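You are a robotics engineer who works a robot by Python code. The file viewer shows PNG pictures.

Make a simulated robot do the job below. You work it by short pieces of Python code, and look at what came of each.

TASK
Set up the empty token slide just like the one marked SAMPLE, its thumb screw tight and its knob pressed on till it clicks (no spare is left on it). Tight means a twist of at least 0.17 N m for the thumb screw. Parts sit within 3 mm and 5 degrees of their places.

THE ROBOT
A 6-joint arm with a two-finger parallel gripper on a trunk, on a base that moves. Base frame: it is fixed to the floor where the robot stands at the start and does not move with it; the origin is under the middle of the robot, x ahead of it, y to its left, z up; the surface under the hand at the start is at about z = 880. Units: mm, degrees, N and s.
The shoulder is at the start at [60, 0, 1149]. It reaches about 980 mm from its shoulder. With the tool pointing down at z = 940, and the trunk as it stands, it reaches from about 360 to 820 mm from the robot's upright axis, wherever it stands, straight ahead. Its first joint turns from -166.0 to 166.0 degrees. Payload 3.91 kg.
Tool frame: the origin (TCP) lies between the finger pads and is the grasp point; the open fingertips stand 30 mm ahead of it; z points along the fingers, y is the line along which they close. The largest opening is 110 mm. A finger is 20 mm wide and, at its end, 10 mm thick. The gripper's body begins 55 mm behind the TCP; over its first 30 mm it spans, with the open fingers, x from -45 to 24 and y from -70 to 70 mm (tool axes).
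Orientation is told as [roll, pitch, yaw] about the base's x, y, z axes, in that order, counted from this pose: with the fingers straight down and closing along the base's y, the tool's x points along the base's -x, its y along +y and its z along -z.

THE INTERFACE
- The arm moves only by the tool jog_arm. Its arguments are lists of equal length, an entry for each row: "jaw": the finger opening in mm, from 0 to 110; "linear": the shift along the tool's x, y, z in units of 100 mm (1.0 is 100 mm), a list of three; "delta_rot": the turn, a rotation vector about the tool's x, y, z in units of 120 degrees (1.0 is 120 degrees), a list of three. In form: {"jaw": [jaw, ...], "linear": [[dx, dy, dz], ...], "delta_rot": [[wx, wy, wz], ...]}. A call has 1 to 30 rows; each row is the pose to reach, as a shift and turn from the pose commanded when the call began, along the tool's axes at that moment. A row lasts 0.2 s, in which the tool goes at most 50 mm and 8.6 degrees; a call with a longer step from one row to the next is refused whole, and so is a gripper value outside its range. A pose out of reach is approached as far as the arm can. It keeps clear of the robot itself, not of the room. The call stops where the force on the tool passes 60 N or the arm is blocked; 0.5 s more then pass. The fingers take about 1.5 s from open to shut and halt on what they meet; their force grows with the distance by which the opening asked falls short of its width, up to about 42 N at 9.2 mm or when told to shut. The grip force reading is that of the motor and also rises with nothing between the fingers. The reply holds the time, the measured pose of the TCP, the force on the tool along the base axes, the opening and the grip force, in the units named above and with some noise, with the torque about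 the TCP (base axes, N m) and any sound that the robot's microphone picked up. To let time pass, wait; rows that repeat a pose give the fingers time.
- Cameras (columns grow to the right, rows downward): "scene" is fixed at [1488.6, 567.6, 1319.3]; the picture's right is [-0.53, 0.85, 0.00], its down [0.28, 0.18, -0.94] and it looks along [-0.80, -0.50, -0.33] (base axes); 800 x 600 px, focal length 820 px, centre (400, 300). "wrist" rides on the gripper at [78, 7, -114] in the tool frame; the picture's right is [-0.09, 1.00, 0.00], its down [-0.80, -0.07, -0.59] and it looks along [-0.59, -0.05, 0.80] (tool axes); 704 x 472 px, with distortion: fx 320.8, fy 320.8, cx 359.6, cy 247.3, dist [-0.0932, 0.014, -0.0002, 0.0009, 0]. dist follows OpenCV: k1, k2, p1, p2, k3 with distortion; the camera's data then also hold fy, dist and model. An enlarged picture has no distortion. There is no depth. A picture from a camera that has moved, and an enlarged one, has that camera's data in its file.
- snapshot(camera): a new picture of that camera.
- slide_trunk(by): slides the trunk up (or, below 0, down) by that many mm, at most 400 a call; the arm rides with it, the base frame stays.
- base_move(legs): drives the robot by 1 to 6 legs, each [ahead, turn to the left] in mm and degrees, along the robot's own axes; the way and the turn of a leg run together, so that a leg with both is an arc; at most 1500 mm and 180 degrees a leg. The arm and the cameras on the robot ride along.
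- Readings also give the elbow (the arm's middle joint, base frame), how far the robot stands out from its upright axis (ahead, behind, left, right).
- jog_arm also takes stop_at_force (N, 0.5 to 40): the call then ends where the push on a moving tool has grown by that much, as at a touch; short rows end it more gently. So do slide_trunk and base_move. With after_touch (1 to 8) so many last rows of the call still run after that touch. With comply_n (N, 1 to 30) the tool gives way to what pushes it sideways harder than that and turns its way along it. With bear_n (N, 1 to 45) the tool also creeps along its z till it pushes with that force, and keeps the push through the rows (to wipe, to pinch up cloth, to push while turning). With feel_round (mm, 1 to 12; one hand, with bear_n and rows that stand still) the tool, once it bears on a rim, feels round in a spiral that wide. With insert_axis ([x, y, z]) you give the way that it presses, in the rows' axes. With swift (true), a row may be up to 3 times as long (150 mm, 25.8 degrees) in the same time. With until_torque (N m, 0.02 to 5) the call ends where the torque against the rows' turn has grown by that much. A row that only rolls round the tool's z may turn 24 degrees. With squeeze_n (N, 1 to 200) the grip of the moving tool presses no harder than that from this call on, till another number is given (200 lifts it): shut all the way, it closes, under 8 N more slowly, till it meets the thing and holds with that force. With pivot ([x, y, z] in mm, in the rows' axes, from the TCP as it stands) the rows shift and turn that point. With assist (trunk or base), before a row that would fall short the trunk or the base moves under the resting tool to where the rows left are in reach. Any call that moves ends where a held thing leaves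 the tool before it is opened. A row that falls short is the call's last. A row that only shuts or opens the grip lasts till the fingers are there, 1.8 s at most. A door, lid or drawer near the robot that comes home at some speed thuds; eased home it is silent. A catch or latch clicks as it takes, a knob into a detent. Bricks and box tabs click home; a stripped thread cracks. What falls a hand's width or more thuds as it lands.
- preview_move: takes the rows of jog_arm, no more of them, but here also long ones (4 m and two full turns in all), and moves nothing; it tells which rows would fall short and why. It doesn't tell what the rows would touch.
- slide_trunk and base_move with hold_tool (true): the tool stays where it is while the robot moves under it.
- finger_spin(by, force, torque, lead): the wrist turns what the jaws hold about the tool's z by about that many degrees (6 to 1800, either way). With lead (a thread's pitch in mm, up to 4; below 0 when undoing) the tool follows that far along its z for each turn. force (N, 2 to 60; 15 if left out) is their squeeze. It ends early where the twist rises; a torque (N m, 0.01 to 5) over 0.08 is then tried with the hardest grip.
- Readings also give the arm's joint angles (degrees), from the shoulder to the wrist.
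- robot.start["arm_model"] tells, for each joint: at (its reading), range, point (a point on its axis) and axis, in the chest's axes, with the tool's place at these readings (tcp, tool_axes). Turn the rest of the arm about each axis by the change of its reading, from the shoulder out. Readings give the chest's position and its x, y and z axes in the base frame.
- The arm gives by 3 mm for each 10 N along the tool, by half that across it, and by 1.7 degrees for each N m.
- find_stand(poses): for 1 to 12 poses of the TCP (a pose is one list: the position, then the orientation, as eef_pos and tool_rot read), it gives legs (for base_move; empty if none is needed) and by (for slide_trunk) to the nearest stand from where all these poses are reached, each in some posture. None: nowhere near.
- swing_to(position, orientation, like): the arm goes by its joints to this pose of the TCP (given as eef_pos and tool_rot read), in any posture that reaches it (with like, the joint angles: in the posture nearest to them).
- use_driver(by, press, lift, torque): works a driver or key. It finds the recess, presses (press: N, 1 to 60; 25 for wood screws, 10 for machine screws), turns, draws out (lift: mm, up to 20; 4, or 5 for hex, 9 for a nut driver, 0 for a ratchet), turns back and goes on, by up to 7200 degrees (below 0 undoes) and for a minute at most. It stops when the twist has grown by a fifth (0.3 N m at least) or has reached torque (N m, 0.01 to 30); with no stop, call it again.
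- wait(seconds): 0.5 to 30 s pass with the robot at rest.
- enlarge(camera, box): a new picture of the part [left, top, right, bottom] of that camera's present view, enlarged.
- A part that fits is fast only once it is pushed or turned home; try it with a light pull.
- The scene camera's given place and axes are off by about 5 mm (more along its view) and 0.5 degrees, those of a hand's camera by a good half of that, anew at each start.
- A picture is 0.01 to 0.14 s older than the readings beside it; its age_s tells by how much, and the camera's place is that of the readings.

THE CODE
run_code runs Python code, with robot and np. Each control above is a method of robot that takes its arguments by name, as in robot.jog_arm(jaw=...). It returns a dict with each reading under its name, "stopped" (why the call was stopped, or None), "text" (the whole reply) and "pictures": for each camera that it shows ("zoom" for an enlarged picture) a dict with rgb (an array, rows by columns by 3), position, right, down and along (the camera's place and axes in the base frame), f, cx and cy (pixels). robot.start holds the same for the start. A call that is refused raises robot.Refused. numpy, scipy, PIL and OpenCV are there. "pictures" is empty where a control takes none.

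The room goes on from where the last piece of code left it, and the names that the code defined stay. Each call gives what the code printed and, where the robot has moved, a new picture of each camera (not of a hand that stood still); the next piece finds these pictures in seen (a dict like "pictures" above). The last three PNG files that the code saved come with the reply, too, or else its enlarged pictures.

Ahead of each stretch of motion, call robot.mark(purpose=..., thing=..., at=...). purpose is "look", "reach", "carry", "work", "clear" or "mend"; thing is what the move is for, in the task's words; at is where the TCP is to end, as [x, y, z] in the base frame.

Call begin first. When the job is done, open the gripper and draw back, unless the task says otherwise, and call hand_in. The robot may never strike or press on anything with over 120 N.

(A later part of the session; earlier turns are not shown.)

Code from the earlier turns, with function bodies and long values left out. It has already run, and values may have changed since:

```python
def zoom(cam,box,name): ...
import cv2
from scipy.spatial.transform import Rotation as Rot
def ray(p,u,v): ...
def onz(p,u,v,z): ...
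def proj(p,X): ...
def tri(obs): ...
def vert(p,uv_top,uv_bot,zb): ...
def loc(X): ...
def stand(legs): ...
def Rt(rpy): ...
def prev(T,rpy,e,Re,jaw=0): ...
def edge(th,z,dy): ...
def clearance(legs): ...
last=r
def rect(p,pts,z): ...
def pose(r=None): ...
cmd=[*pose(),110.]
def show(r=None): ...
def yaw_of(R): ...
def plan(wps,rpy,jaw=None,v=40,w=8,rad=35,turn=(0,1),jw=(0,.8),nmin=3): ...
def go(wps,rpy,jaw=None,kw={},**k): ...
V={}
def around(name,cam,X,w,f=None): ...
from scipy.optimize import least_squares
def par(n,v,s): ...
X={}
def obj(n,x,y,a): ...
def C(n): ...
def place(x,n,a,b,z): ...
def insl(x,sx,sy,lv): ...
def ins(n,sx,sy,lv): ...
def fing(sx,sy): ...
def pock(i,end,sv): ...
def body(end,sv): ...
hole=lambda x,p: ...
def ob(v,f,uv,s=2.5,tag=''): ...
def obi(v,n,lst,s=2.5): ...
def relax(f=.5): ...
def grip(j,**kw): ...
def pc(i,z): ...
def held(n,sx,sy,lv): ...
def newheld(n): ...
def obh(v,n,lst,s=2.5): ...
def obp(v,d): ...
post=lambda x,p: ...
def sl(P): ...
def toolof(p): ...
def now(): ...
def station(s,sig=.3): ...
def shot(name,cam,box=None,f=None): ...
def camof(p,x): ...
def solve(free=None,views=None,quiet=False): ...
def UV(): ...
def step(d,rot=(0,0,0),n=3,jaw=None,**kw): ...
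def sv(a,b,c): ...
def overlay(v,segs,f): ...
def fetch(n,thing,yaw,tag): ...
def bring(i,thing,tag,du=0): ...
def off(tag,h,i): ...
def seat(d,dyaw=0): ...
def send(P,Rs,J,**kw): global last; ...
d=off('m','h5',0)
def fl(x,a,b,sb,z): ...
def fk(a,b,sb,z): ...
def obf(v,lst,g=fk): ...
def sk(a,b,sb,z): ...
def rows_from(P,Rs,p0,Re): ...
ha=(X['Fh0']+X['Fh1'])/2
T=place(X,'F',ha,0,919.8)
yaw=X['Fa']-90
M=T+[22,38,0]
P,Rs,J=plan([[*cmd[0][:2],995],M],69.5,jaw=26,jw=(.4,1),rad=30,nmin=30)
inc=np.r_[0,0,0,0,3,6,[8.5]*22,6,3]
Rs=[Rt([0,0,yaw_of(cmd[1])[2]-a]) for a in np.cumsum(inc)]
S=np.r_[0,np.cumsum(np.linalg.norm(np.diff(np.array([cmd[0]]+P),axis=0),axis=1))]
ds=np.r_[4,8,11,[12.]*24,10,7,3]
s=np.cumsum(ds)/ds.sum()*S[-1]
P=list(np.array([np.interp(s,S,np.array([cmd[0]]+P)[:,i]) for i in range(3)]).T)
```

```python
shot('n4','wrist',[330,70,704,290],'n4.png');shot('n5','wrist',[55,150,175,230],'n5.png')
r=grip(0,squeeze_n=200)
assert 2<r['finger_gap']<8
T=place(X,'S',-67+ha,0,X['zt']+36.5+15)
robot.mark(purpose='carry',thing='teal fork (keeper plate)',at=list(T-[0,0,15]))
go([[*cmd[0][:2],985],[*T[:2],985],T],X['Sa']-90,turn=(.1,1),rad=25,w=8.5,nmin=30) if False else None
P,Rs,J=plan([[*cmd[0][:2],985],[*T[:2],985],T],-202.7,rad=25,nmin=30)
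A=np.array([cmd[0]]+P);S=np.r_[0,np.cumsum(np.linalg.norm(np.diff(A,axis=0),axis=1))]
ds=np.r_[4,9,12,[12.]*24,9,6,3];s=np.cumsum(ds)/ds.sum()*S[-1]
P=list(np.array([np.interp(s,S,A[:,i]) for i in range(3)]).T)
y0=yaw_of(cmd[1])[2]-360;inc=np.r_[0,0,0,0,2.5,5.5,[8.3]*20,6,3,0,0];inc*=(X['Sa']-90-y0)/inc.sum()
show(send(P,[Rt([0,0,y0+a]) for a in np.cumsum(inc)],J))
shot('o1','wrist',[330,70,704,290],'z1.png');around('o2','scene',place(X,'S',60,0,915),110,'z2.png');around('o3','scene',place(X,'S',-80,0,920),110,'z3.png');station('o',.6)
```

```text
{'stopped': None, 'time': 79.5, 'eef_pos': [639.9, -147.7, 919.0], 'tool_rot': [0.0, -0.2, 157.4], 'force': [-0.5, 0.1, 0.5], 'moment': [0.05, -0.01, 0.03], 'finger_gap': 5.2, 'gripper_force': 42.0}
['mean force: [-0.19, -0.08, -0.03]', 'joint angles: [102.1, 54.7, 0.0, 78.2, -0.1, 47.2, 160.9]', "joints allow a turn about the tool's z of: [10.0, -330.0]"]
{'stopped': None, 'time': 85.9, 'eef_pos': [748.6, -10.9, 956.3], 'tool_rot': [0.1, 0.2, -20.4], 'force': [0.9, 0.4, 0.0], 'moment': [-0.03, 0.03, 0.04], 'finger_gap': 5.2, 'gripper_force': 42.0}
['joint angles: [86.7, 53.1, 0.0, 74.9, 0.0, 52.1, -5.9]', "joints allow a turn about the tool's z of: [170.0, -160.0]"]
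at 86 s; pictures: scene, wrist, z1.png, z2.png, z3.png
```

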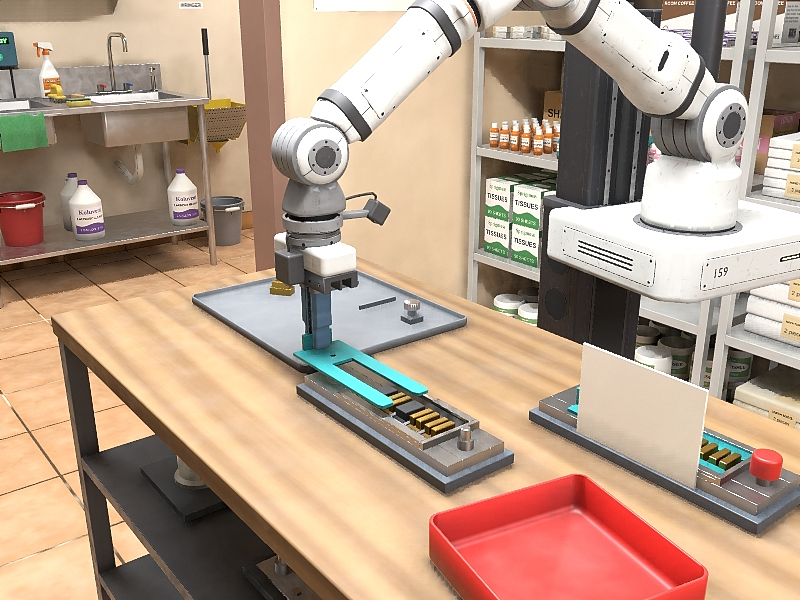

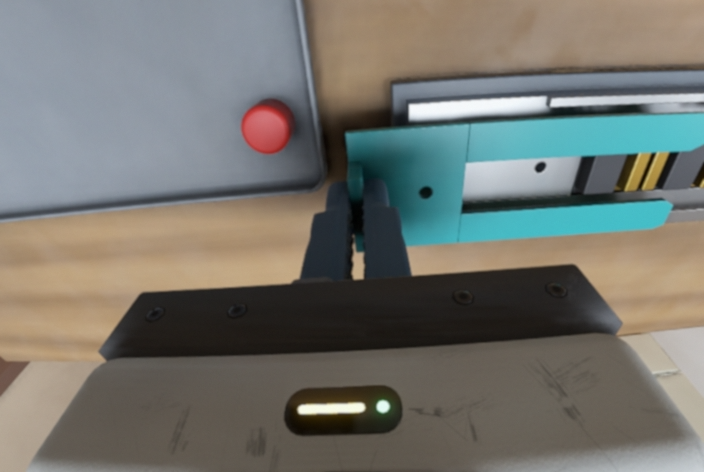

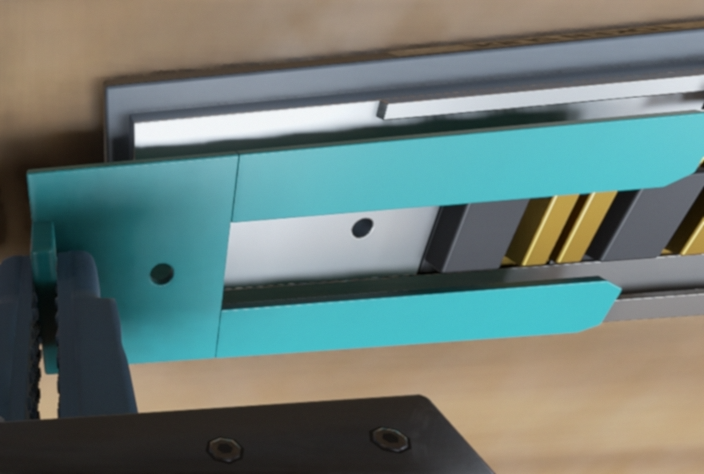

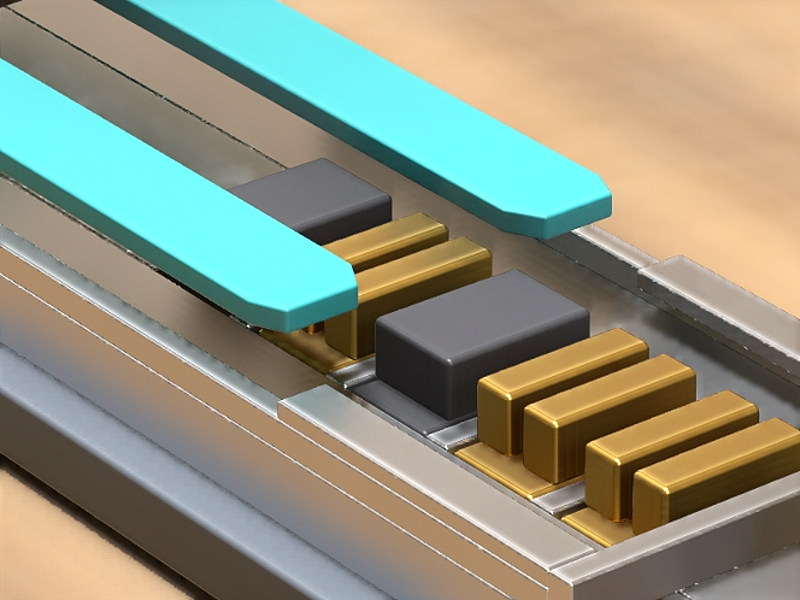

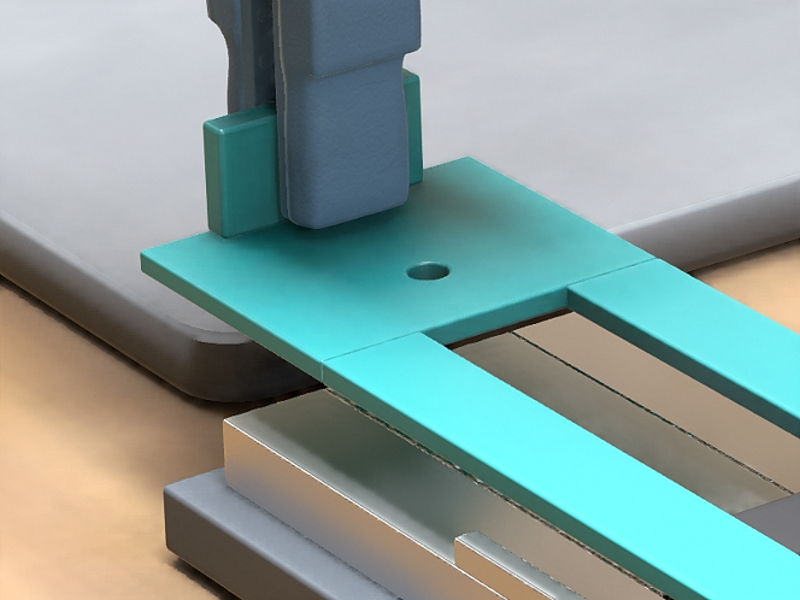

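```python
par('Gx',0,1.5);par('Gy',34.2,1);par('Gz',36.2,1);par('Gr',0,1);par('Gp',0,1);par('Gw',0,1)
def gk(a,b,sb,z):
    def f(x,p):
        A,B,Z=fl(x,a,b,sb,z)
        return p['tcp']+p['R']@(np.array([x['Gx'],x['Gy'],x['Gz']])+Rot.from_rotvec(np.radians([x['Gr'],x['Gp'],x['Gw']])).apply([B,A,-Z]))
    return f
obf('o1',[(0,0,0,'Ft',162,274),('Fb','Fw',1,'Ft',27,173),('Fs','Fw',1,'Ft',239,155),('Fs','Fi',1,'Ft',231,222),('Fs','Fi',-1,'Ft',221,310),('Fs','Fw',-1,'Ft',216,358),('Fl','Fti',-1,'Ft',621,289),('Fl','Fto',-1,'Ft',601,324)],gk)
obf('o2',[('Fl','Fto',-1,'Ft',286,313),('Fl','Fto',-1,0,286,333),('Fl','Fti',-1,'Ft',357,287),('Fl','Fti',-1,0,357,307),('Fl','Fti',1,'Ft',544,220),('Fl','Fti',1,0,544,240),('Fl','Fto',1,'Ft',612,194),('Fl','Fto',1,0,611,215)],gk)
obf('o3',[(0,0,0,'Ft',428,270),('Fb','Fw',-1,'Ft',140,252),('Fb','Fw',1,'Ft',469,156),('Fs','Fw',-1,'Ft',322,362),('Fs','Fi',-1,'Ft',420,332),('Fs','Fi',1,'Ft',567,286),('Fs','Fw',1,'Ft',659,258),('Fh0','Fhw',-1,'Fhz',203,122)],gk)
ob('o1',hole,(362.5,228));ob('o1',body(0,1),(133,123));obf('o1',[('r0','bh',1,'rz',387,104),('r0','ri',1,'rz',383,119)],sk);ob('o3',body(0,-1),(223,421))
solve(quiet=True)
print({k:round(X[k],2) for k in X if k[0] in 'GS' or k in('Fl','Fto','Fti','Ft','Fw','Fi','zt')})
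def forkrep(v):
    p=C(v)
    for k in [('Fb',0,0,0),(0,0,0,0),('Fl','Fto',-1,0),('Fl','Fto',1,0),('Fl',0,0,0)]: print(k,sl(gk(*k)(X,p)))
    print('tcp',sl(p['tcp']),yaw_of(p['R']),'cmd',sl(cmd[0]))
forkrep('o1')
```

```text
[]
{'Sx': 783.97, 'Sy': 84.27, 'Sa': 69.54, 'zt': 904.44, 'Ft': 3.55, 'Fw': 32.91, 'Fi': 14.28, 'Fl': 141.32, 'Fto': 30.55, 'Fti': 17.64, 'Gx': -0.54, 'Gy': 34.05, 'Gz': 35.98, 'Gr': 0.1, 'Gp': 0.3, 'Gw': 0.04}
('Fb', 0, 0, 0) [-103.93   -1.07   15.05]
(0, 0, 0, 0) [-66.89  -1.13  14.97]
('Fl', 'Fto', -1, 0) [ 74.38 -31.91  14.45]
('Fl', 'Fto', 1, 0) [74.48 29.19 14.83]
('Fl', 0, 0, 0) [74.43 -1.36 14.64]
tcp [-100.92   -0.6    50.97] [ -0.03   0.05 -20.51] cmd [-101.24    0.07   51.56]
at 86 s; pictures: none, as the robot has not moved
```

```python
c=sv(0,1.2,0);zs=[-1.5,-4,-7,-10,-12.5,-14,-15]
r=send([cmd[0]+c+[0,0,z] for z in zs],[cmd[1]]*len(zs),[0]*len(zs),stop_at_force=3);show(r)
shot('p1','wrist',[330,70,704,290],'z1.png');around('p2','scene',place(X,'S',60,0,915),110,'z2.png');around('p3','scene',place(X,'S',-60,0,910),110,'z3.png');station('p',.6)
```

```text
{'stopped': None, 'time': 87.6, 'eef_pos': [747.1, -10.5, 941.3], 'tool_rot': [0.0, 0.0, -20.4], 'force': [0.4, 0.1, 1.0], 'moment': [-0.06, -0.08, -0.01], 'finger_gap': 5.2, 'gripper_force': 41.3}
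['joint angles: [86.8, 54.2, 0.0, 75.3, 0.2, 50.5, -6.0]', "joints allow a turn about the tool's z of: [170.0, -160.0]"]
at 88 s; pictures: scene, wrist, z1.png, z2.png, z3.png
```

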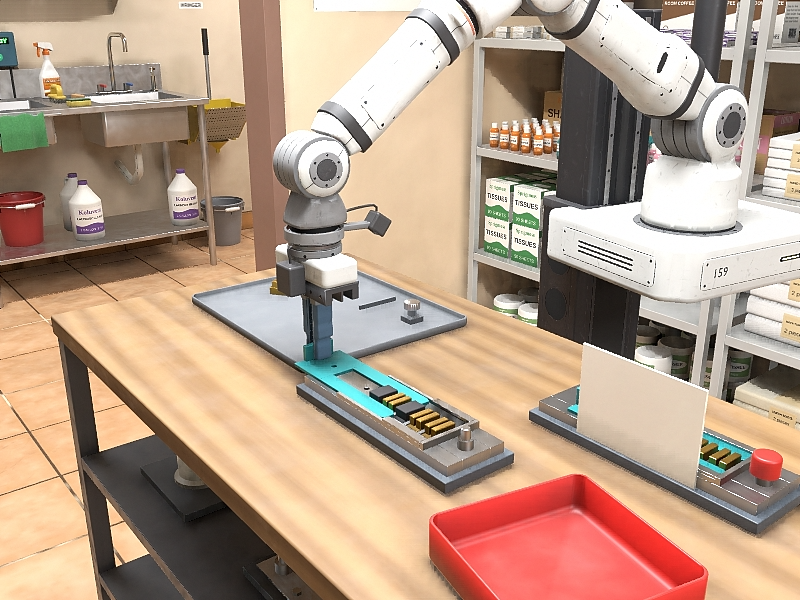

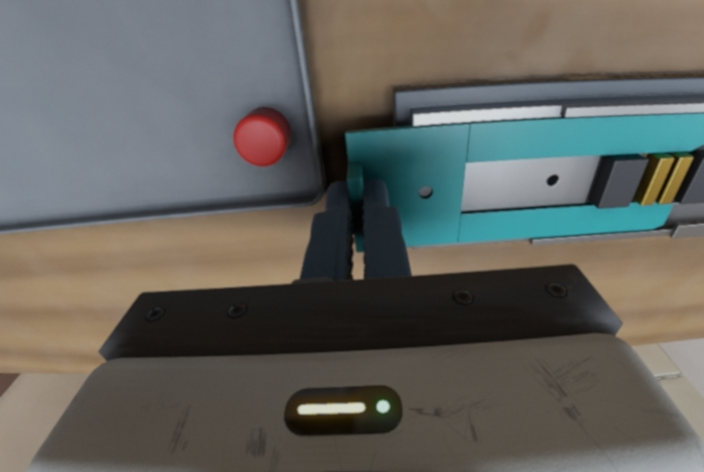

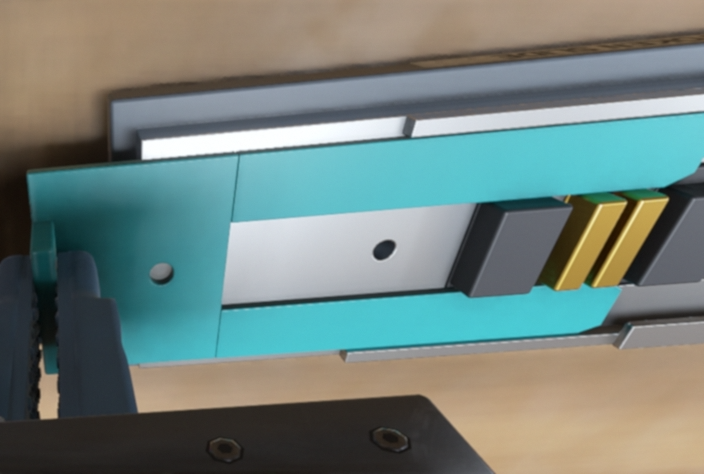

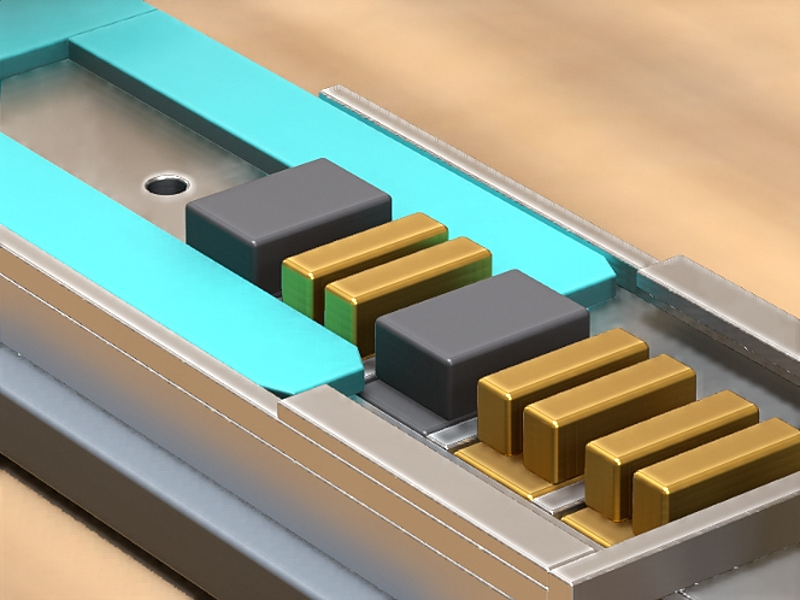

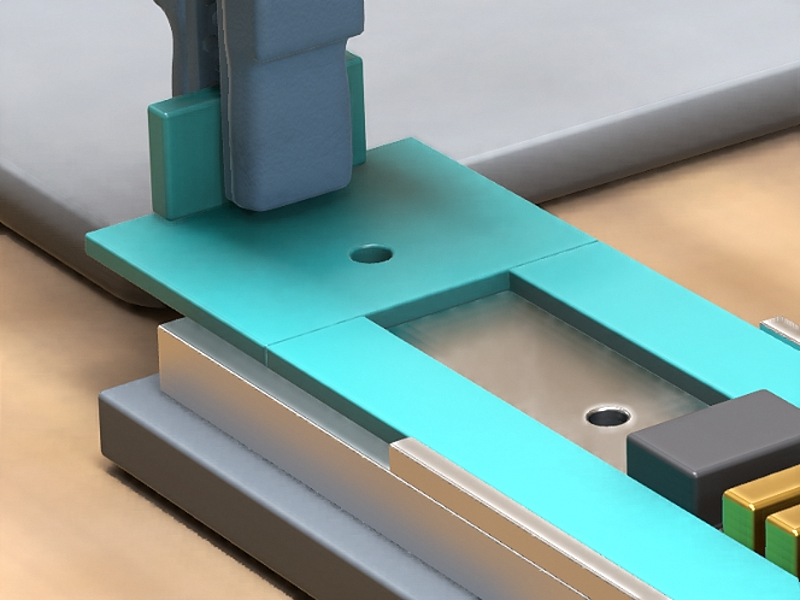

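```python
shot('p4','wrist',[200,95,320,175],'p4.png')
obf('p2',[('Fl','Fti',-1,'Ft',363,370),('Fl','Fti',-1,0,363,391),('Fl','Fto',1,'Ft',617,276),('Fl','Fto',1,0,616,297)],gk)
obf('p3',[(0,0,0,'Ft',371,253),('Fb','Fw',-1,'Ft',84,235),('Fb','Fw',1,'Ft',411,137),('Fs','Fw',-1,'Ft',266,347),('Fs','Fi',-1,'Ft',364,316),('Fs','Fi',1,'Ft',509,269),('Fs','Fw',1,'Ft',600,240)],gk)
ob('p1',hole,(385,250))
solve(free=['op0','op1','op2'],views=['p1','p2','p3']);forkrep('p1')
tipz=sl(gk('Fl',0,0,0)(X,C('p1')))
if tipz[2]<.6:
    robot.mark(purpose='work',thing='teal fork (keeper plate)',at=list(cmd[0]+sv(68,0,0)))
    us=[3,6,9,13]+list(np.arange(18,63,5))+[62,65,67,68.5,70]
    r=send([cmd[0]+sv(a,0,0) for a in us],[cmd[1]]*len(us),[0]*len(us),stop_at_force=7);show(r)
    shot('q1','wrist',[370,150,490,230],'z1.png');around('q2','scene',place(X,'S',110,0,910),110,'z2.png');around('q3','scene',place(X,'S',0,0,910),110,'z3.png');station('q',.6)
    print(sl(r['eef_pos']))
```

```text
op0=1.34±0.48 op1=-1.66±0.34 op2=-0.68±0.29
p1 1 mean [-1.13 -0.1 ] rms 0.8 | p2 4 mean [-0.09 -0.47] rms 0.5 | p3 7 mean [0.46 0.07] rms 1.0 | []
('Fb', 0, 0, 0) [-104.21    0.3     0.57]
(0, 0, 0, 0) [-67.16   0.23   0.57]
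('Fl', 'Fto', -1, 0) [ 74.1  -30.57   0.37]
('Fl', 'Fto', 1, 0) [74.22 30.53  0.75]
('Fl', 0, 0, 0) [74.16 -0.02  0.56]
tcp [-101.28    0.77   36.49] [  0.1    0.05 -20.52] cmd [-101.24    1.27   36.56]
{'stopped': None, 'time': 91.4, 'eef_pos': [771.6, 53.2, 941.4], 'tool_rot': [-0.1, 0.0, -20.4], 'force': [-2.1, -5.4, 0.3], 'moment': [-0.09, -0.05, 0.04], 'finger_gap': 5.2, 'gripper_force': 41.7}
['joint angles: [80.8, 53.7, 0.0, 76.3, -0.1, 50.0, 0.1]', "joints allow a turn about the tool's z of: [170.0, -170.0]"]
[-33.44   0.73  36.96]
at 91 s; pictures: scene, wrist, z1.png, z2.png, z3.png
```

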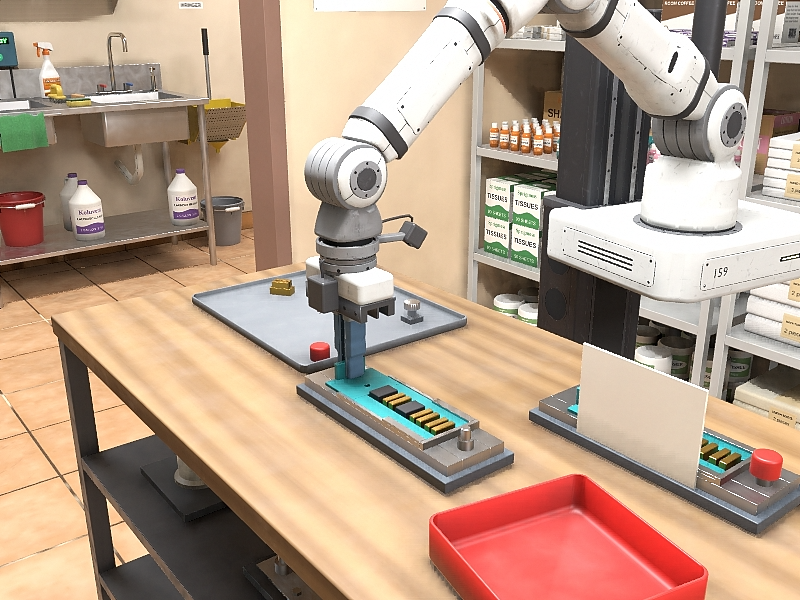

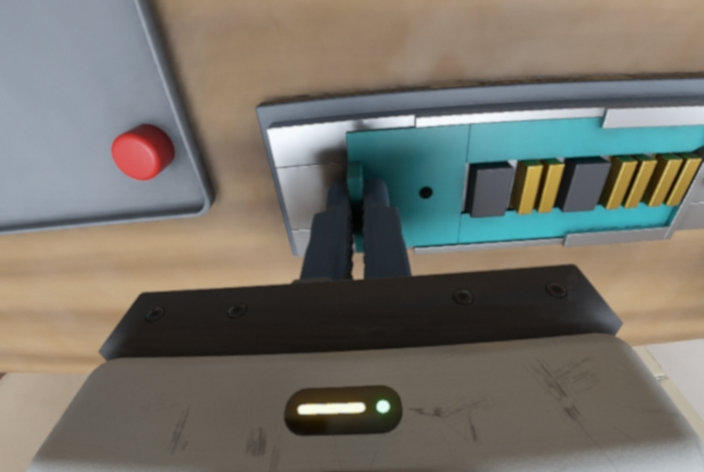

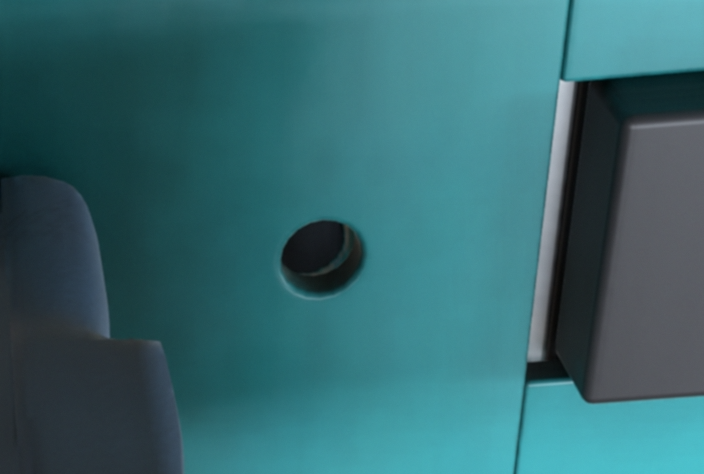

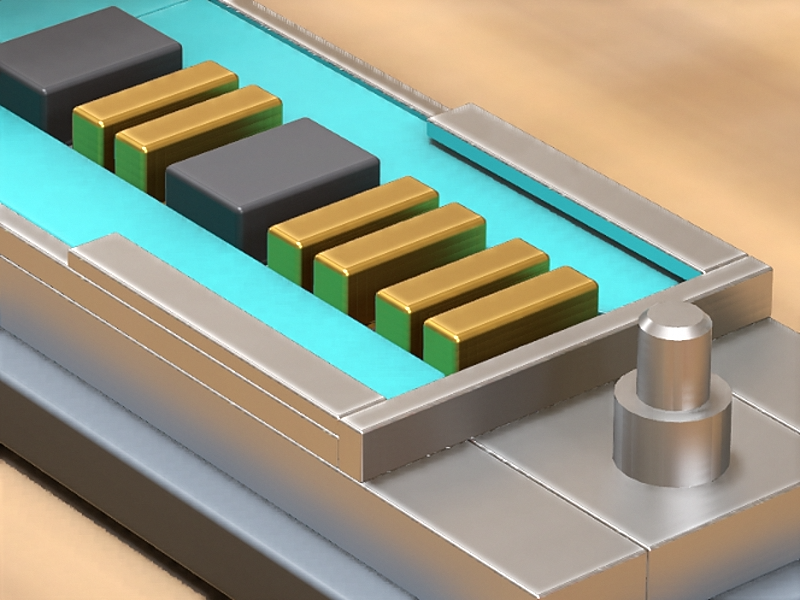

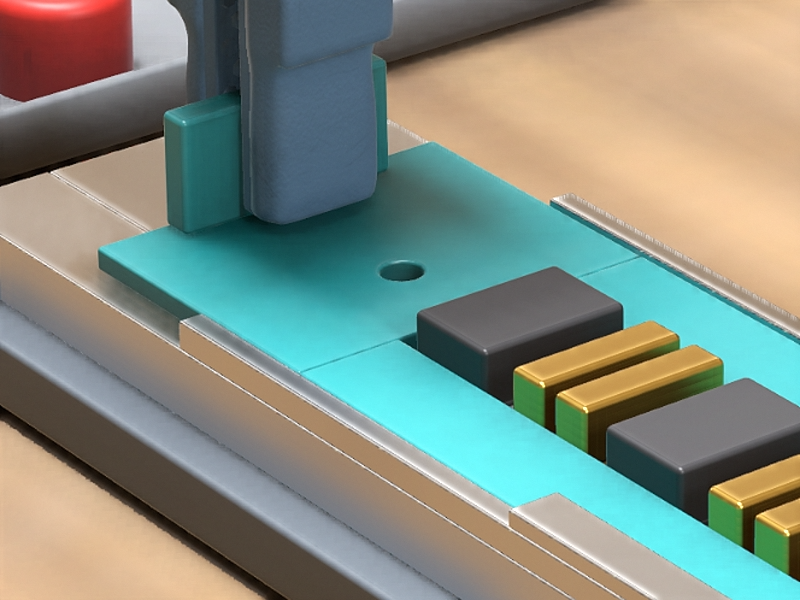

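```python
shot('q4','wrist',[250,90,704,270],'q4.png')
obf('q3',[(0,0,0,'Ft',402,270),('Fb','Fw',-1,'Ft',98,249),('Fb','Fw',1,'Ft',428,141),('Fs','Fw',-1,'Ft',301,373),('Fs','Fi',-1,'Ft',399,339),('Fs','Fw',1,'Ft',639,257)],gk)
solve(free=['oq0','oq1','oq2'],views=['q3']);forkrep('q1')
print('fork hole by height',sl(onz(C('q3'),402,270,X['zt']+X['Ft']+.5)))
Sc,e_=tri([(C('j2'),576,299),(C('w5'),506,346),(C('sF'),613,211)]);print('screw top',Sc,e_)
p=C('j2');dist=np.dot(Sc-p['position'],p['along']);k=dist/p['f'];print('head dia',133*k,'collar',72*k)
hd=np.array([*(p['position']-Sc)[:2],0]);hd/=np.linalg.norm(hd)
def zat(p,uv,P):
    o,d=ray(p,*uv);t=np.dot(P[:2]-o[:2],d[:2])/np.dot(d[:2],d[:2]);return (o+t*d)[2]
print('head bottom',zat(p,(576,374),Sc+hd*12),'collar bottom',zat(p,(576,418),Sc+hd*6.5),'block h',vert(p,(565,449),(565,487),X['zf']))
print('block',[onz(p,*q,X['zf']+7.3) for q in[(484,412),(565,449),(667,420)]])
print([onz(C('a4'),*q,Sc[2]) for q in [(491,85),(661,88),(585,195)]])
def knobpts(c,R,H,b=3):
    th=np.linspace(0,2*np.pi,120,endpoint=False);pr=[(R-.5,0),(R,.5)]+[(R-b+b*np.cos(a),H-b+b*np.sin(a)) for a in np.linspace(0,np.pi/2,5)]
    return np.concatenate([np.c_[c[0]+r_*np.cos(th),c[1]+r_*np.sin(th),np.full(120,c[2]+z)] for r_,z in pr])
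def redc(v):
    im=V[v]['rgb'].astype(float);m=((im[...,0]>1.3*im[...,1]+5)&(im[...,0]>1.2*im[...,2])&(np.abs(im[...,1]-im[...,2])<22)).astype(np.uint8)
    c=max(cv2.findContours(m,cv2.RETR_EXTERNAL,cv2.CHAIN_APPROX_NONE)[0],key=cv2.contourArea);return c[:,0,:]+.5
DIR=np.c_[np.cos(np.linspace(0,2*np.pi,36,endpoint=False)),np.sin(np.linspace(0,2*np.pi,36,endpoint=False))]
KC={v:(redc(v)@DIR.T).max(0) for v in('f4','h4','n5','p4')}
s=least_squares(lambda z:np.concatenate([(proj(C(v),knobpts([z[0],z[1],X['zf']],z[2],z[3],z[4]))@DIR.T).max(0)-KC[v] for v in KC]),[699,-44,13,20,3],loss='soft_l1');KN=s.x;print('knob',s.x,np.abs(s.fun).reshape(4,-1).mean(1))
```

```text
oq0=-0.21±0.48 oq1=0.38±0.36 oq2=-0.24±0.31
q3 6 mean [-0.05 -0.16] rms 1.6 | []
('Fb', 0, 0, 0) [-36.29   0.15   0.86]
(0, 0, 0, 0) [0.75 0.17 0.74]
('Fl', 'Fto', -1, 0) [142.08 -30.32   0.14]
('Fl', 'Fto', 1, 0) [142.06  30.78   0.42]
('Fl', 0, 0, 0) [142.07   0.23   0.28]
tcp [-33.25   0.68  36.77] [ -0.09  -0.03 -20.39] cmd [-31.24   1.27  36.56]
fork hole by height [-0.05  0.9   4.05]
screw top [525.28 -10.   912.76] [0.2, 0.1, 0.2]
head dia 24.07552438245647 collar 13.033366582983955
head bottom 902.9700770043946 collar bottom 892.4010138842314 block h 7.339909217209424
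block [array([532.14, -25.36, 890.27]), array([540.46,  -3.15, 890.27]), array([518.29,   5.19, 890.27])]
[array([519.92, -19.26, 912.76]), array([530.55,  -0.01, 912.76]), array([535.55, -15.01, 912.76])]
knob [703.66 -42.66  12.98  19.3    2.96] [1.34 3.03 1.41 1.27]
at 91 s; pictures: q4.png
```

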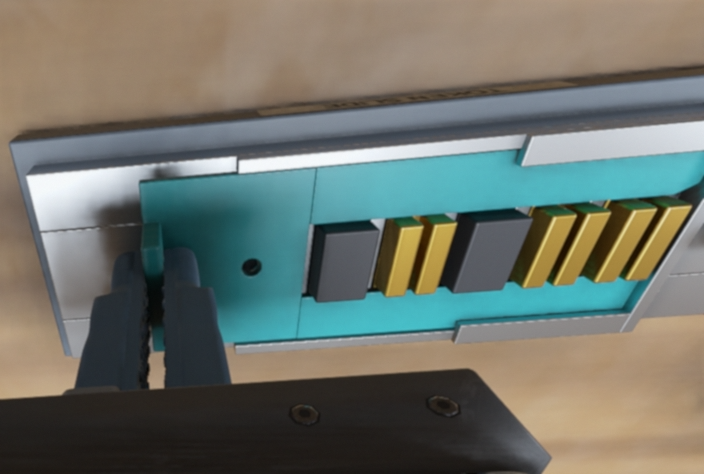

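```python
robot.mark(purpose='clear',thing='teal fork (keeper plate)',at=list(cmd[0]+[0,0,50]))
p_=cmd[0]+sv(-2.2,0,0)
show(send([p_,p_],[cmd[1]]*2,[0,20]))
cmd[0]=cmd[0]+sv(0,-.5,0)
T=[525.3,-9.9,934.3]
robot.mark(purpose='reach',thing='thumb screw',at=T)
go([[*cmd[0][:2],995],[*T[:2],995],T],X['Sa']-90,jaw=38,jw=(.3,1),rad=28)
around('r1','wrist',[T[0],T[1],908],160,'z1.png');around('r2','scene',[T[0],T[1],905],90,'z2.png');station('r',.6)
around('r3','scene',place(X,'S',0,0,910),110,'z3.png');
```

```text
{'stopped': None, 'time': 92.3, 'eef_pos': [770.9, 53.7, 940.6], 'tool_rot': [-0.1, 0.1, -20.4], 'force': [0.0, 0.6, 0.6], 'moment': [-0.02, 0.06, 0.02], 'finger_gap': 19.9, 'gripper_force': 0.1}
['joint angles: [80.8, 53.7, 0.0, 76.5, 0.0, 49.9, 0.0]', "joints allow a turn about the tool's z of: [170.0, -170.0]"]
{'stopped': None, 'time': 95.4, 'eef_pos': [524.4, -11.5, 933.1], 'tool_rot': [-0.1, 0.1, -20.4], 'force': [-0.4, 0.6, -0.4], 'moment': [-0.02, 0.0, 0.0], 'finger_gap': 37.9, 'gripper_force': 0.0}
['joint angles: [99.0, 35.9, 0.0, 117.1, 0.0, 26.9, -18.2]', "joints allow a turn about the tool's z of: [190.0, -150.0]"]
at 95 s; pictures: scene, wrist, z1.png, z2.png, z3.png
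```

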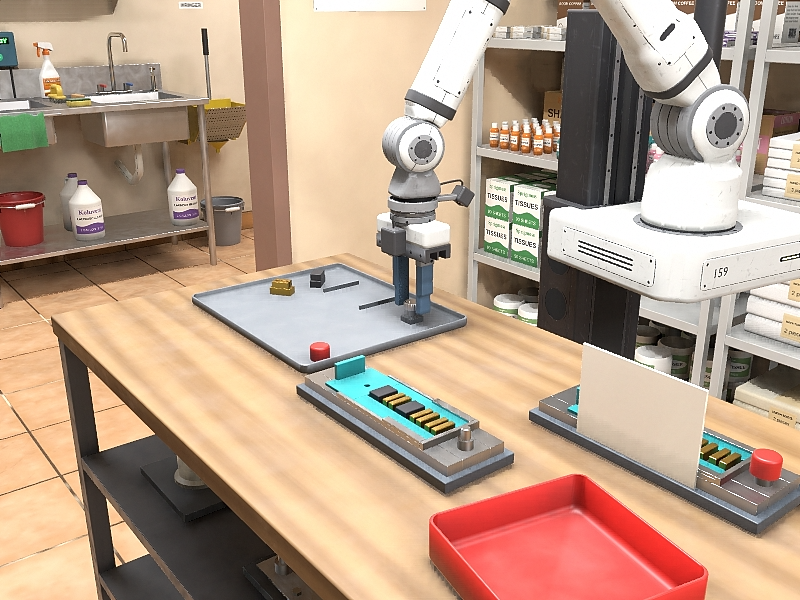

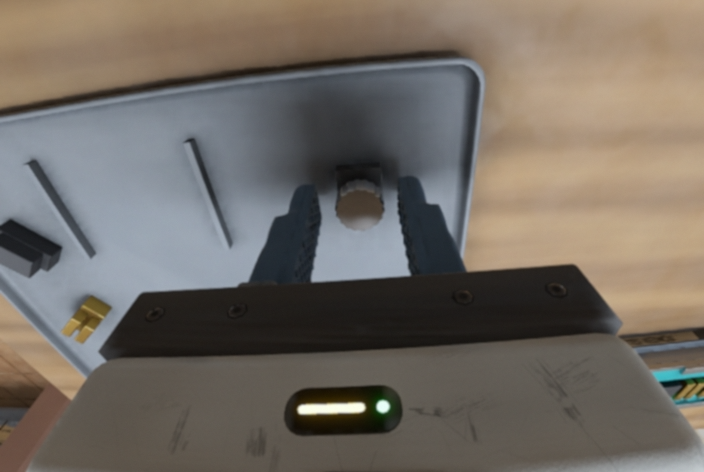

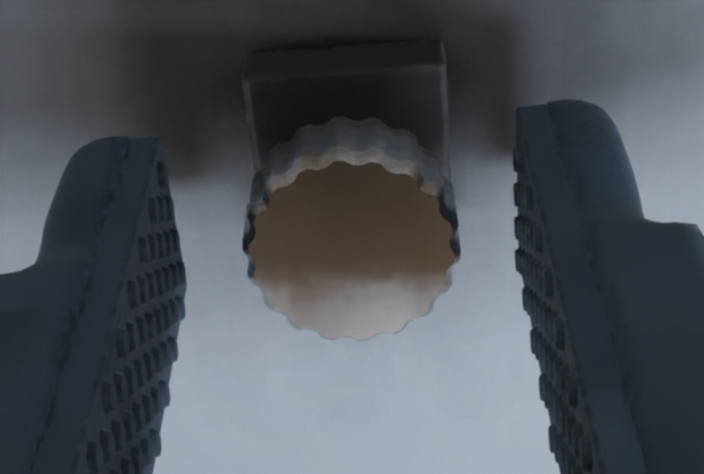

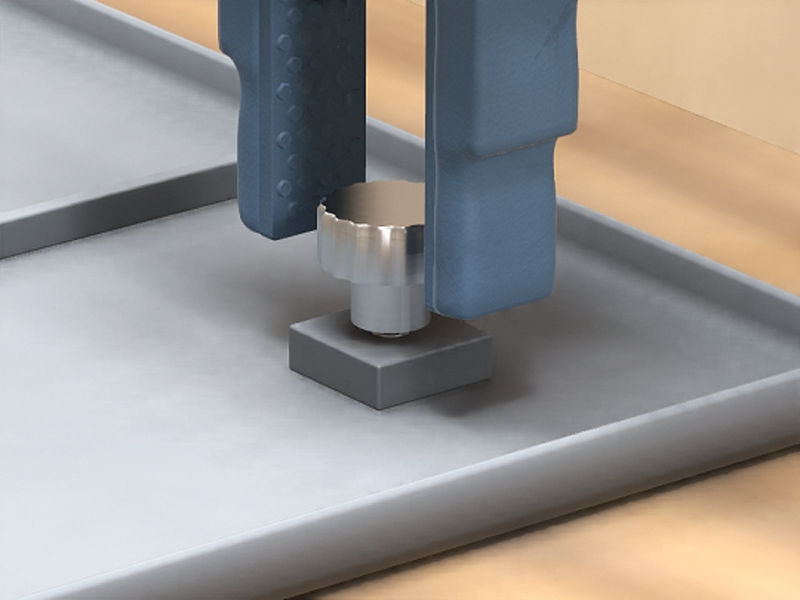

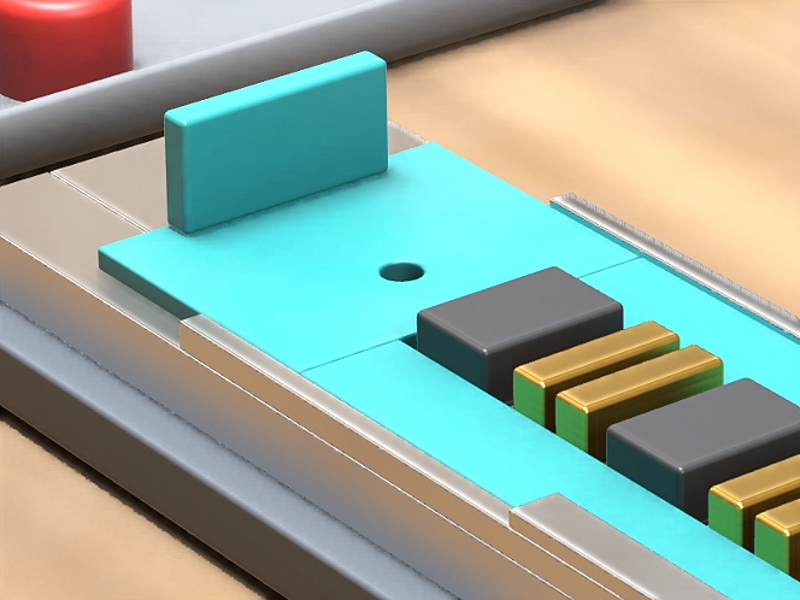

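```python
ob('r2',fing(-1,-1),(272,241));ob('r2',fing(-1,1),(426,308));ob('r1',fing(1,-1),(160,137));ob('r1',fing(1,1),(517,108))
par('Cx',525.3,1);par('Cy',-10,1);par('Cz',912.8,1)
ctop=lambda x,p:np.array([x['Cx'],x['Cy'],x['Cz']])
ob('j2',ctop,(576,299));ob('w5',ctop,(506,346));ob('sF',ctop,(613,211))
def circ(P):
    P=np.array(P);A=np.c_[2*P[:,:2],np.ones(len(P))];s=np.linalg.lstsq(A,(P[:,:2]**2).sum(1),rcond=None)[0];return np.array([s[0],s[1],P[0,2]]),np.sqrt(s[2]+s[0]**2+s[1]**2)
p=C('r1');c,rr=circ([onz(p,*q,912.8) for q in [(341,161),(376,163),(411,176),(439,196),(454,226),(455,258),(447,288),(426,313),(396,331),(362,338),(329,336),(298,326),(271,305),(255,279),(249,247),(256,217),(274,190),(305,170)]]);print(c,rr)
ob('r1',ctop,proj(p,c)[0],1.5)
solve(free=['or0','or1','or2','Cx','Cy','Cz'],views=['r1','r2','j2','w5','sF'])
p=C('r1');print('in tool',p['R'].T@(ctop(X,p)-p['tcp']),p['tcp'],cmd[0])
```

```text
[526.9  -10.23 912.8 ] 11.309961342893619
or0=-1.29±0.38 or1=0.48±0.29 or2=-0.39±0.28 Cx=525.44±0.35 Cy=-9.73±0.27 Cz=912.74±0.34
j2 1 mean [0.57 1.39] rms 1.1 | r1 3 mean [-0.98 -0.48] rms 0.9 | r2 2 mean [-2.27 -0.7 ] rms 1.8 | sF 25 mean [ 0.15 -0.11] rms 0.9 | w5 6 mean [0.81 0.37] rms 1.3 | []
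in tool [-0.99  0.85 19.71] [524.17 -10.15 932.45] [525.3  -9.9 934.3]
at 95 s; pictures: none, as the robot has not moved
```

```python
cmd[0]=np.array([524.5,-10.5,933.2])
p_=cmd[0]+cmd[1]@[-1.0,.85,-.5]
r=send([p_,p_],[cmd[1]]*2,[0,0],squeeze_n=30);show(r)
assert 20<r['finger_gap']<26
T=place(X,'S',.3,.1,X['zt']+3.8+50+5)
robot.mark(purpose='carry',thing='thumb screw',at=list(T-[0,0,9]))
r=step([0,0,12],n=3,stop_at_force=8)
if not r['stopped']:
    go([[*cmd[0][:2],1005],[*T[:2],1005],T],X['Sa']-90,rad=25)
    around('t1','wrist',T-[0,0,40],230,'z1.png');around('t2','scene',T-[0,0,38],80,'z2.png');around('t3','wrist',T-[0,0,35],120,'z3.png');station('t',.6)
```

```text
{'stopped': None, 'time': 96.7, 'eef_pos': [525.0, -10.4, 934.3], 'tool_rot': [-0.1, 0.1, -20.4], 'force': [-0.4, -0.3, 0.5], 'moment': [-0.01, 0.02, 0.0], 'finger_gap': 22.7, 'gripper_force': 24.9}
['joint angles: [98.9, 35.8, 0.0, 117.1, 0.0, 27.1, -18.1]', "joints allow a turn about the tool's z of: [190.0, -150.0]"]
{'stopped': None, 'time': 97.7, 'eef_pos': [525.3, -11.0, 946.7], 'tool_rot': [-0.1, 0.1, -20.4], 'force': [0.2, 0.7, -0.3], 'moment': [0.01, 0.0, 0.01], 'finger_gap': 22.8, 'gripper_force': 25.3}
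['joint angles: [98.9, 34.4, 0.0, 117.0, 0.0, 28.6, -18.1]', "joints allow a turn about the tool's z of: [190.0, -150.0]"]
{'stopped': None, 'time': 100.6, 'eef_pos': [782.3, 85.3, 964.2], 'tool_rot': [-0.1, 0.1, -20.4], 'force': [0.0, -0.6, -0.6], 'moment': [0.0, 0.01, 0.01], 'finger_gap': 22.8, 'gripper_force': 24.8}
['joint angles: [77.8, 51.8, 0.0, 75.9, 0.0, 52.3, 3.0]', "joints allow a turn about the tool's z of: [170.0, -170.0]"]
at 101 s; pictures: scene, wrist, z1.png, z2.png, z3.png
```

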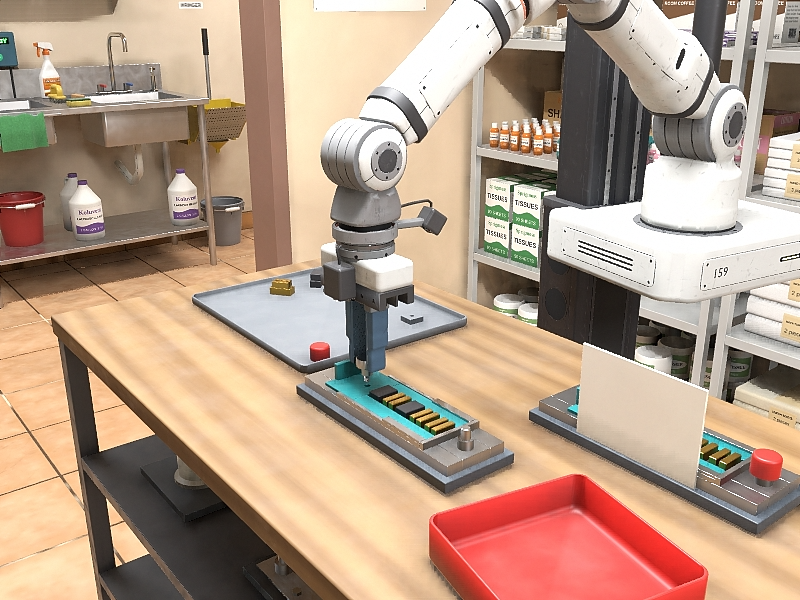

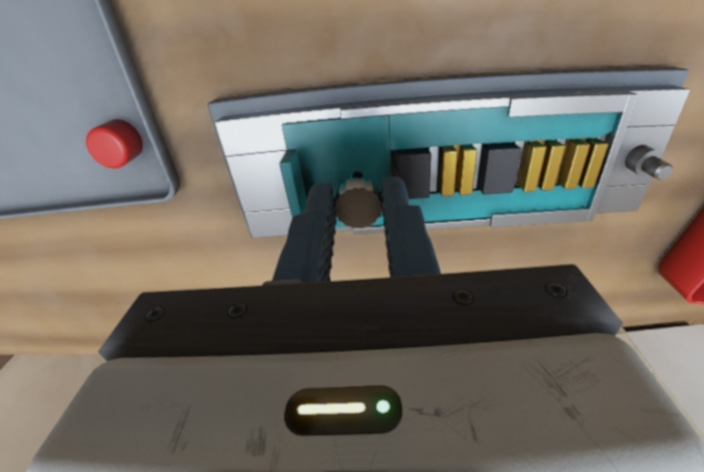

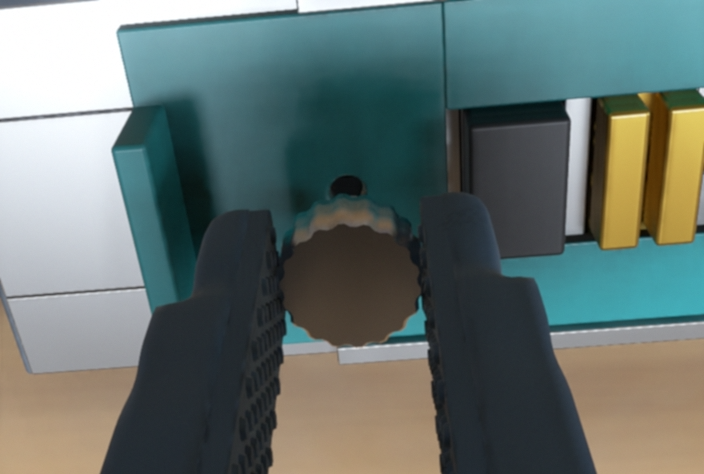

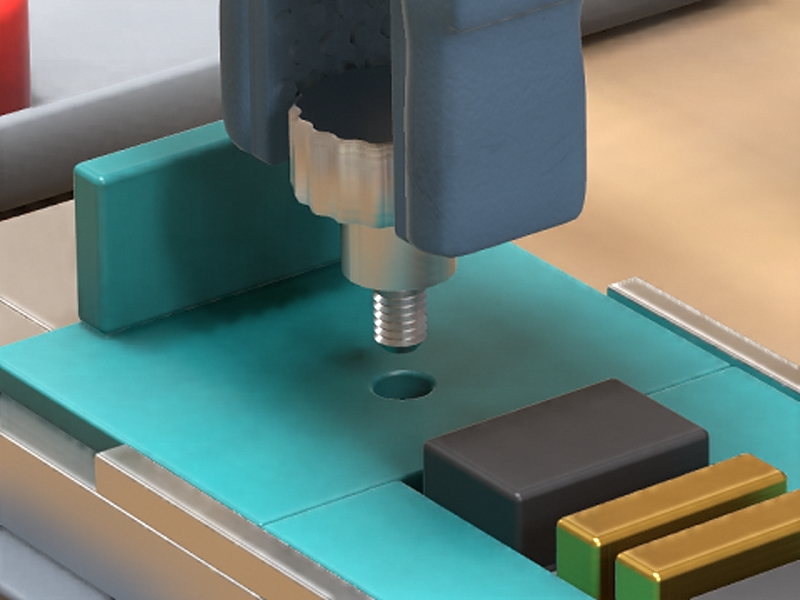

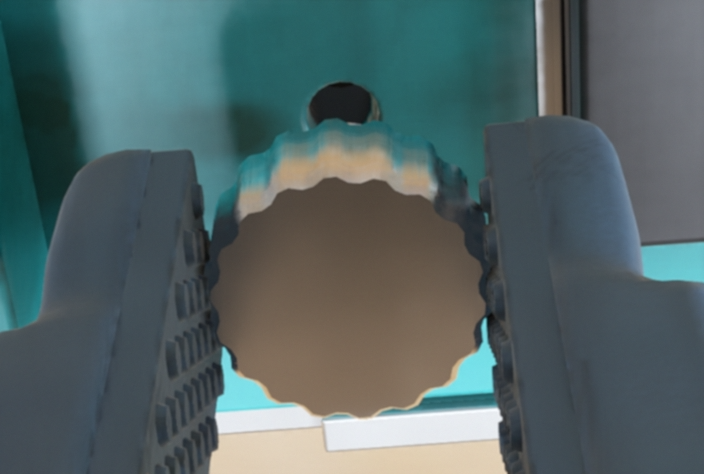

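```python
shot('t4','wrist',[584,120,704,200],'t4.png')
par('Px',X['Sx'],1);par('Py',X['Sy'],1);par('Pa',X['Sa'],.4);par('Pz',.2,.2)
def pk(a,b,sb,z):
    def f(x,p):
        A,B,Z=fl(x,a,b,sb,z);return place(x,'P',A,B,x['zt']+x['Pz']+Z)
    return f
obf('r3',[(0,0,0,'Ft',402,271),('Fb','Fw',-1,'Ft',98,250),('Fb','Fw',1,'Ft',428,142),('Fs','Fw',-1,'Ft',301,374),('Fs','Fi',-1,'Ft',399,340),('Fs','Fw',1,'Ft',639,258)],pk)
obf('t2',[(0,0,0,'Ft',402.5,385),('Fs','Fw',-1,'Ft',262,526),('Fs','Fw',1,'Ft',729,367)],pk)
obf('t1',[('Fb','Fw',1,'Ft',117,31),('Fs','Fi',1,'Ft',446,108)],pk)
obf('t3',[('r0','bh',-1,'rz',326,451),('r0','ri',-1,'rz',324,420)],sk)
par('Hx',0,1);par('Hy',0,.4);par('Hz',20.5,1);par('Hr',0,1);par('Hp',0,1);par('Hl',29.5,.5)
def hs(k):
    return lambda x,p:p['tcp']+p['R']@(np.array([x['Hx'],x['Hy'],x['Hz']])+Rot.from_rotvec(np.radians([x['Hr'],x['Hp'],0])).apply([0,0,k*x['Hl']]))
p=C('t3');c,rr=circ([onz(p,*q,p['tcp'][2]-20.5) for q in [(332,177),(380,180),(426,197),(461,225),(482,265),(485,308),(474,348),(445,381),(405,405),(363,415),(317,413),(275,399),(240,371),(218,337),(211,293),(219,251),(243,215),(285,190)]]);print(c,rr)
ob('t3',hs(0),proj(p,c)[0],1.5);ob('t2',hs(1),(400.5,344),1.5)
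ob('t3',fing(1,-1),(191,149));ob('t3',fing(1,1),(485,125));ob('t2',fing(-1,1),(395,236));ob('t2',fing(-1,-1),(273,166))
solve(free=['ot0','ot1','ot2','Hx','Hy','Hz','Hr','Hp','Hl','Px','Py','Pa','Pz'],views=['r3','t1','t2','t3'])
p=C('t1');print('top',sl(hs(0)(X,p)),'tip',sl(hs(1)(X,p)),'fork hole',sl(pk(0,0,0,'Ft')(X,p)),'tcp',sl(p['tcp']),'cmd',sl(cmd[0]))
print(proj(C('t2'),[hs(k)(X,p) for k in(0,.33,.68,1)]))
```

```text
[783.66  85.17 945.05] 11.251159996463207
ot0=0.32±0.17 ot1=0.21±0.16 ot2=-0.71±0.20 Hx=-0.55±0.27 Hy=0.03±0.12 Hz=21.08±0.46 Hr=-0.03±0.80 Hp=-0.21±0.80 Hl=29.65±0.45 Px=783.54±0.25 Py=84.73±0.20 Pa=69.74±0.22 Pz=0.25±0.15
r3 6 mean [ 0.33 -0.08] rms 1.2 | t1 2 mean [-2.03  1.67] rms 2.0 | t2 6 mean [-0.33  0.09] rms 2.0 | t3 5 mean [0.04 0.17] rms 1.0 | []
top [ 1.    0.05 39.31] tip [ 1.03 -0.04  9.66] fork hole [0.28 0.56 3.8 ] tcp [ 0.96  0.58 60.4 ] cmd [ 0.3  0.1 58.8]
[[397.03 104.34]
 [398.21 183.94]
 [399.45 267.75]
 [400.57 343.83]]
at 101 s; pictures: t4.png
```

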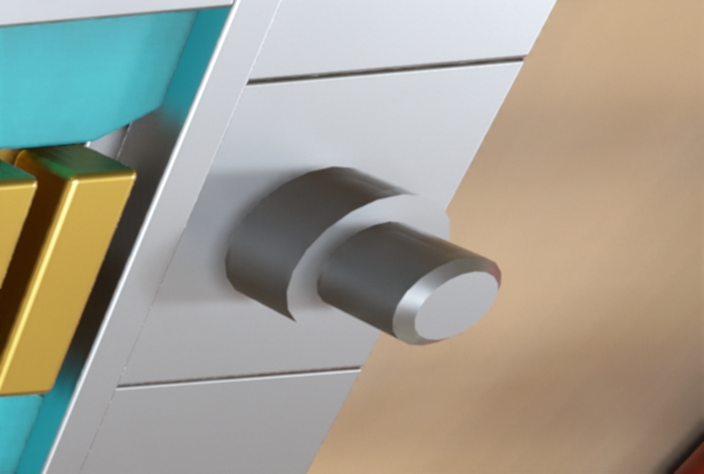

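```python
ob('t4',post,(456,306))
c=sv(-.7,.3,0);zs=[-1.5,-3.5,-5.5,-7,-8.5,-10,-11,-12,-13]
r=send([cmd[0]+c+[0,0,z] for z in zs],[cmd[1]]*len(zs),[0]*len(zs),stop_at_force=4);show(r);print(sl(r['eef_pos']),sl(now()[0]),sl(cmd[0]))
around('u2','scene',T-[0,0,38],80,'z2.png');around('u3','wrist',T-[0,0,45],120,'z3.png');
```

```text
{'stopped': "stopped in row 8: the force on the tool changed by as much as was asked; the commanded pose now lies on the row's line, as far along as the tool got", 'time': 102.7, 'eef_pos': [783.5, 84.6, 953.5], 'tool_rot': [-0.2, 0.1, -20.4], 'force': [-0.3, -0.6, -2.8], 'moment': [0.01, 0.0, -0.02], 'finger_gap': 22.8, 'gripper_force': 25.2}
['joint angles: [77.9, 52.7, 0.0, 76.0, -0.1, 51.3, 3.0]', "joints allow a turn about the tool's z of: [170.0, -170.0]", "stopped in row 8: the force on the tool changed by as much as was asked; the commanded pose now lies on the row's line, as far along as the tool got"]
[ 0.14  0.56 49.06] [ 0.29  0.52 49.67] [-0.4   0.4  49.06]
at 103 s; pictures: scene, wrist, z2.png, z3.png
```

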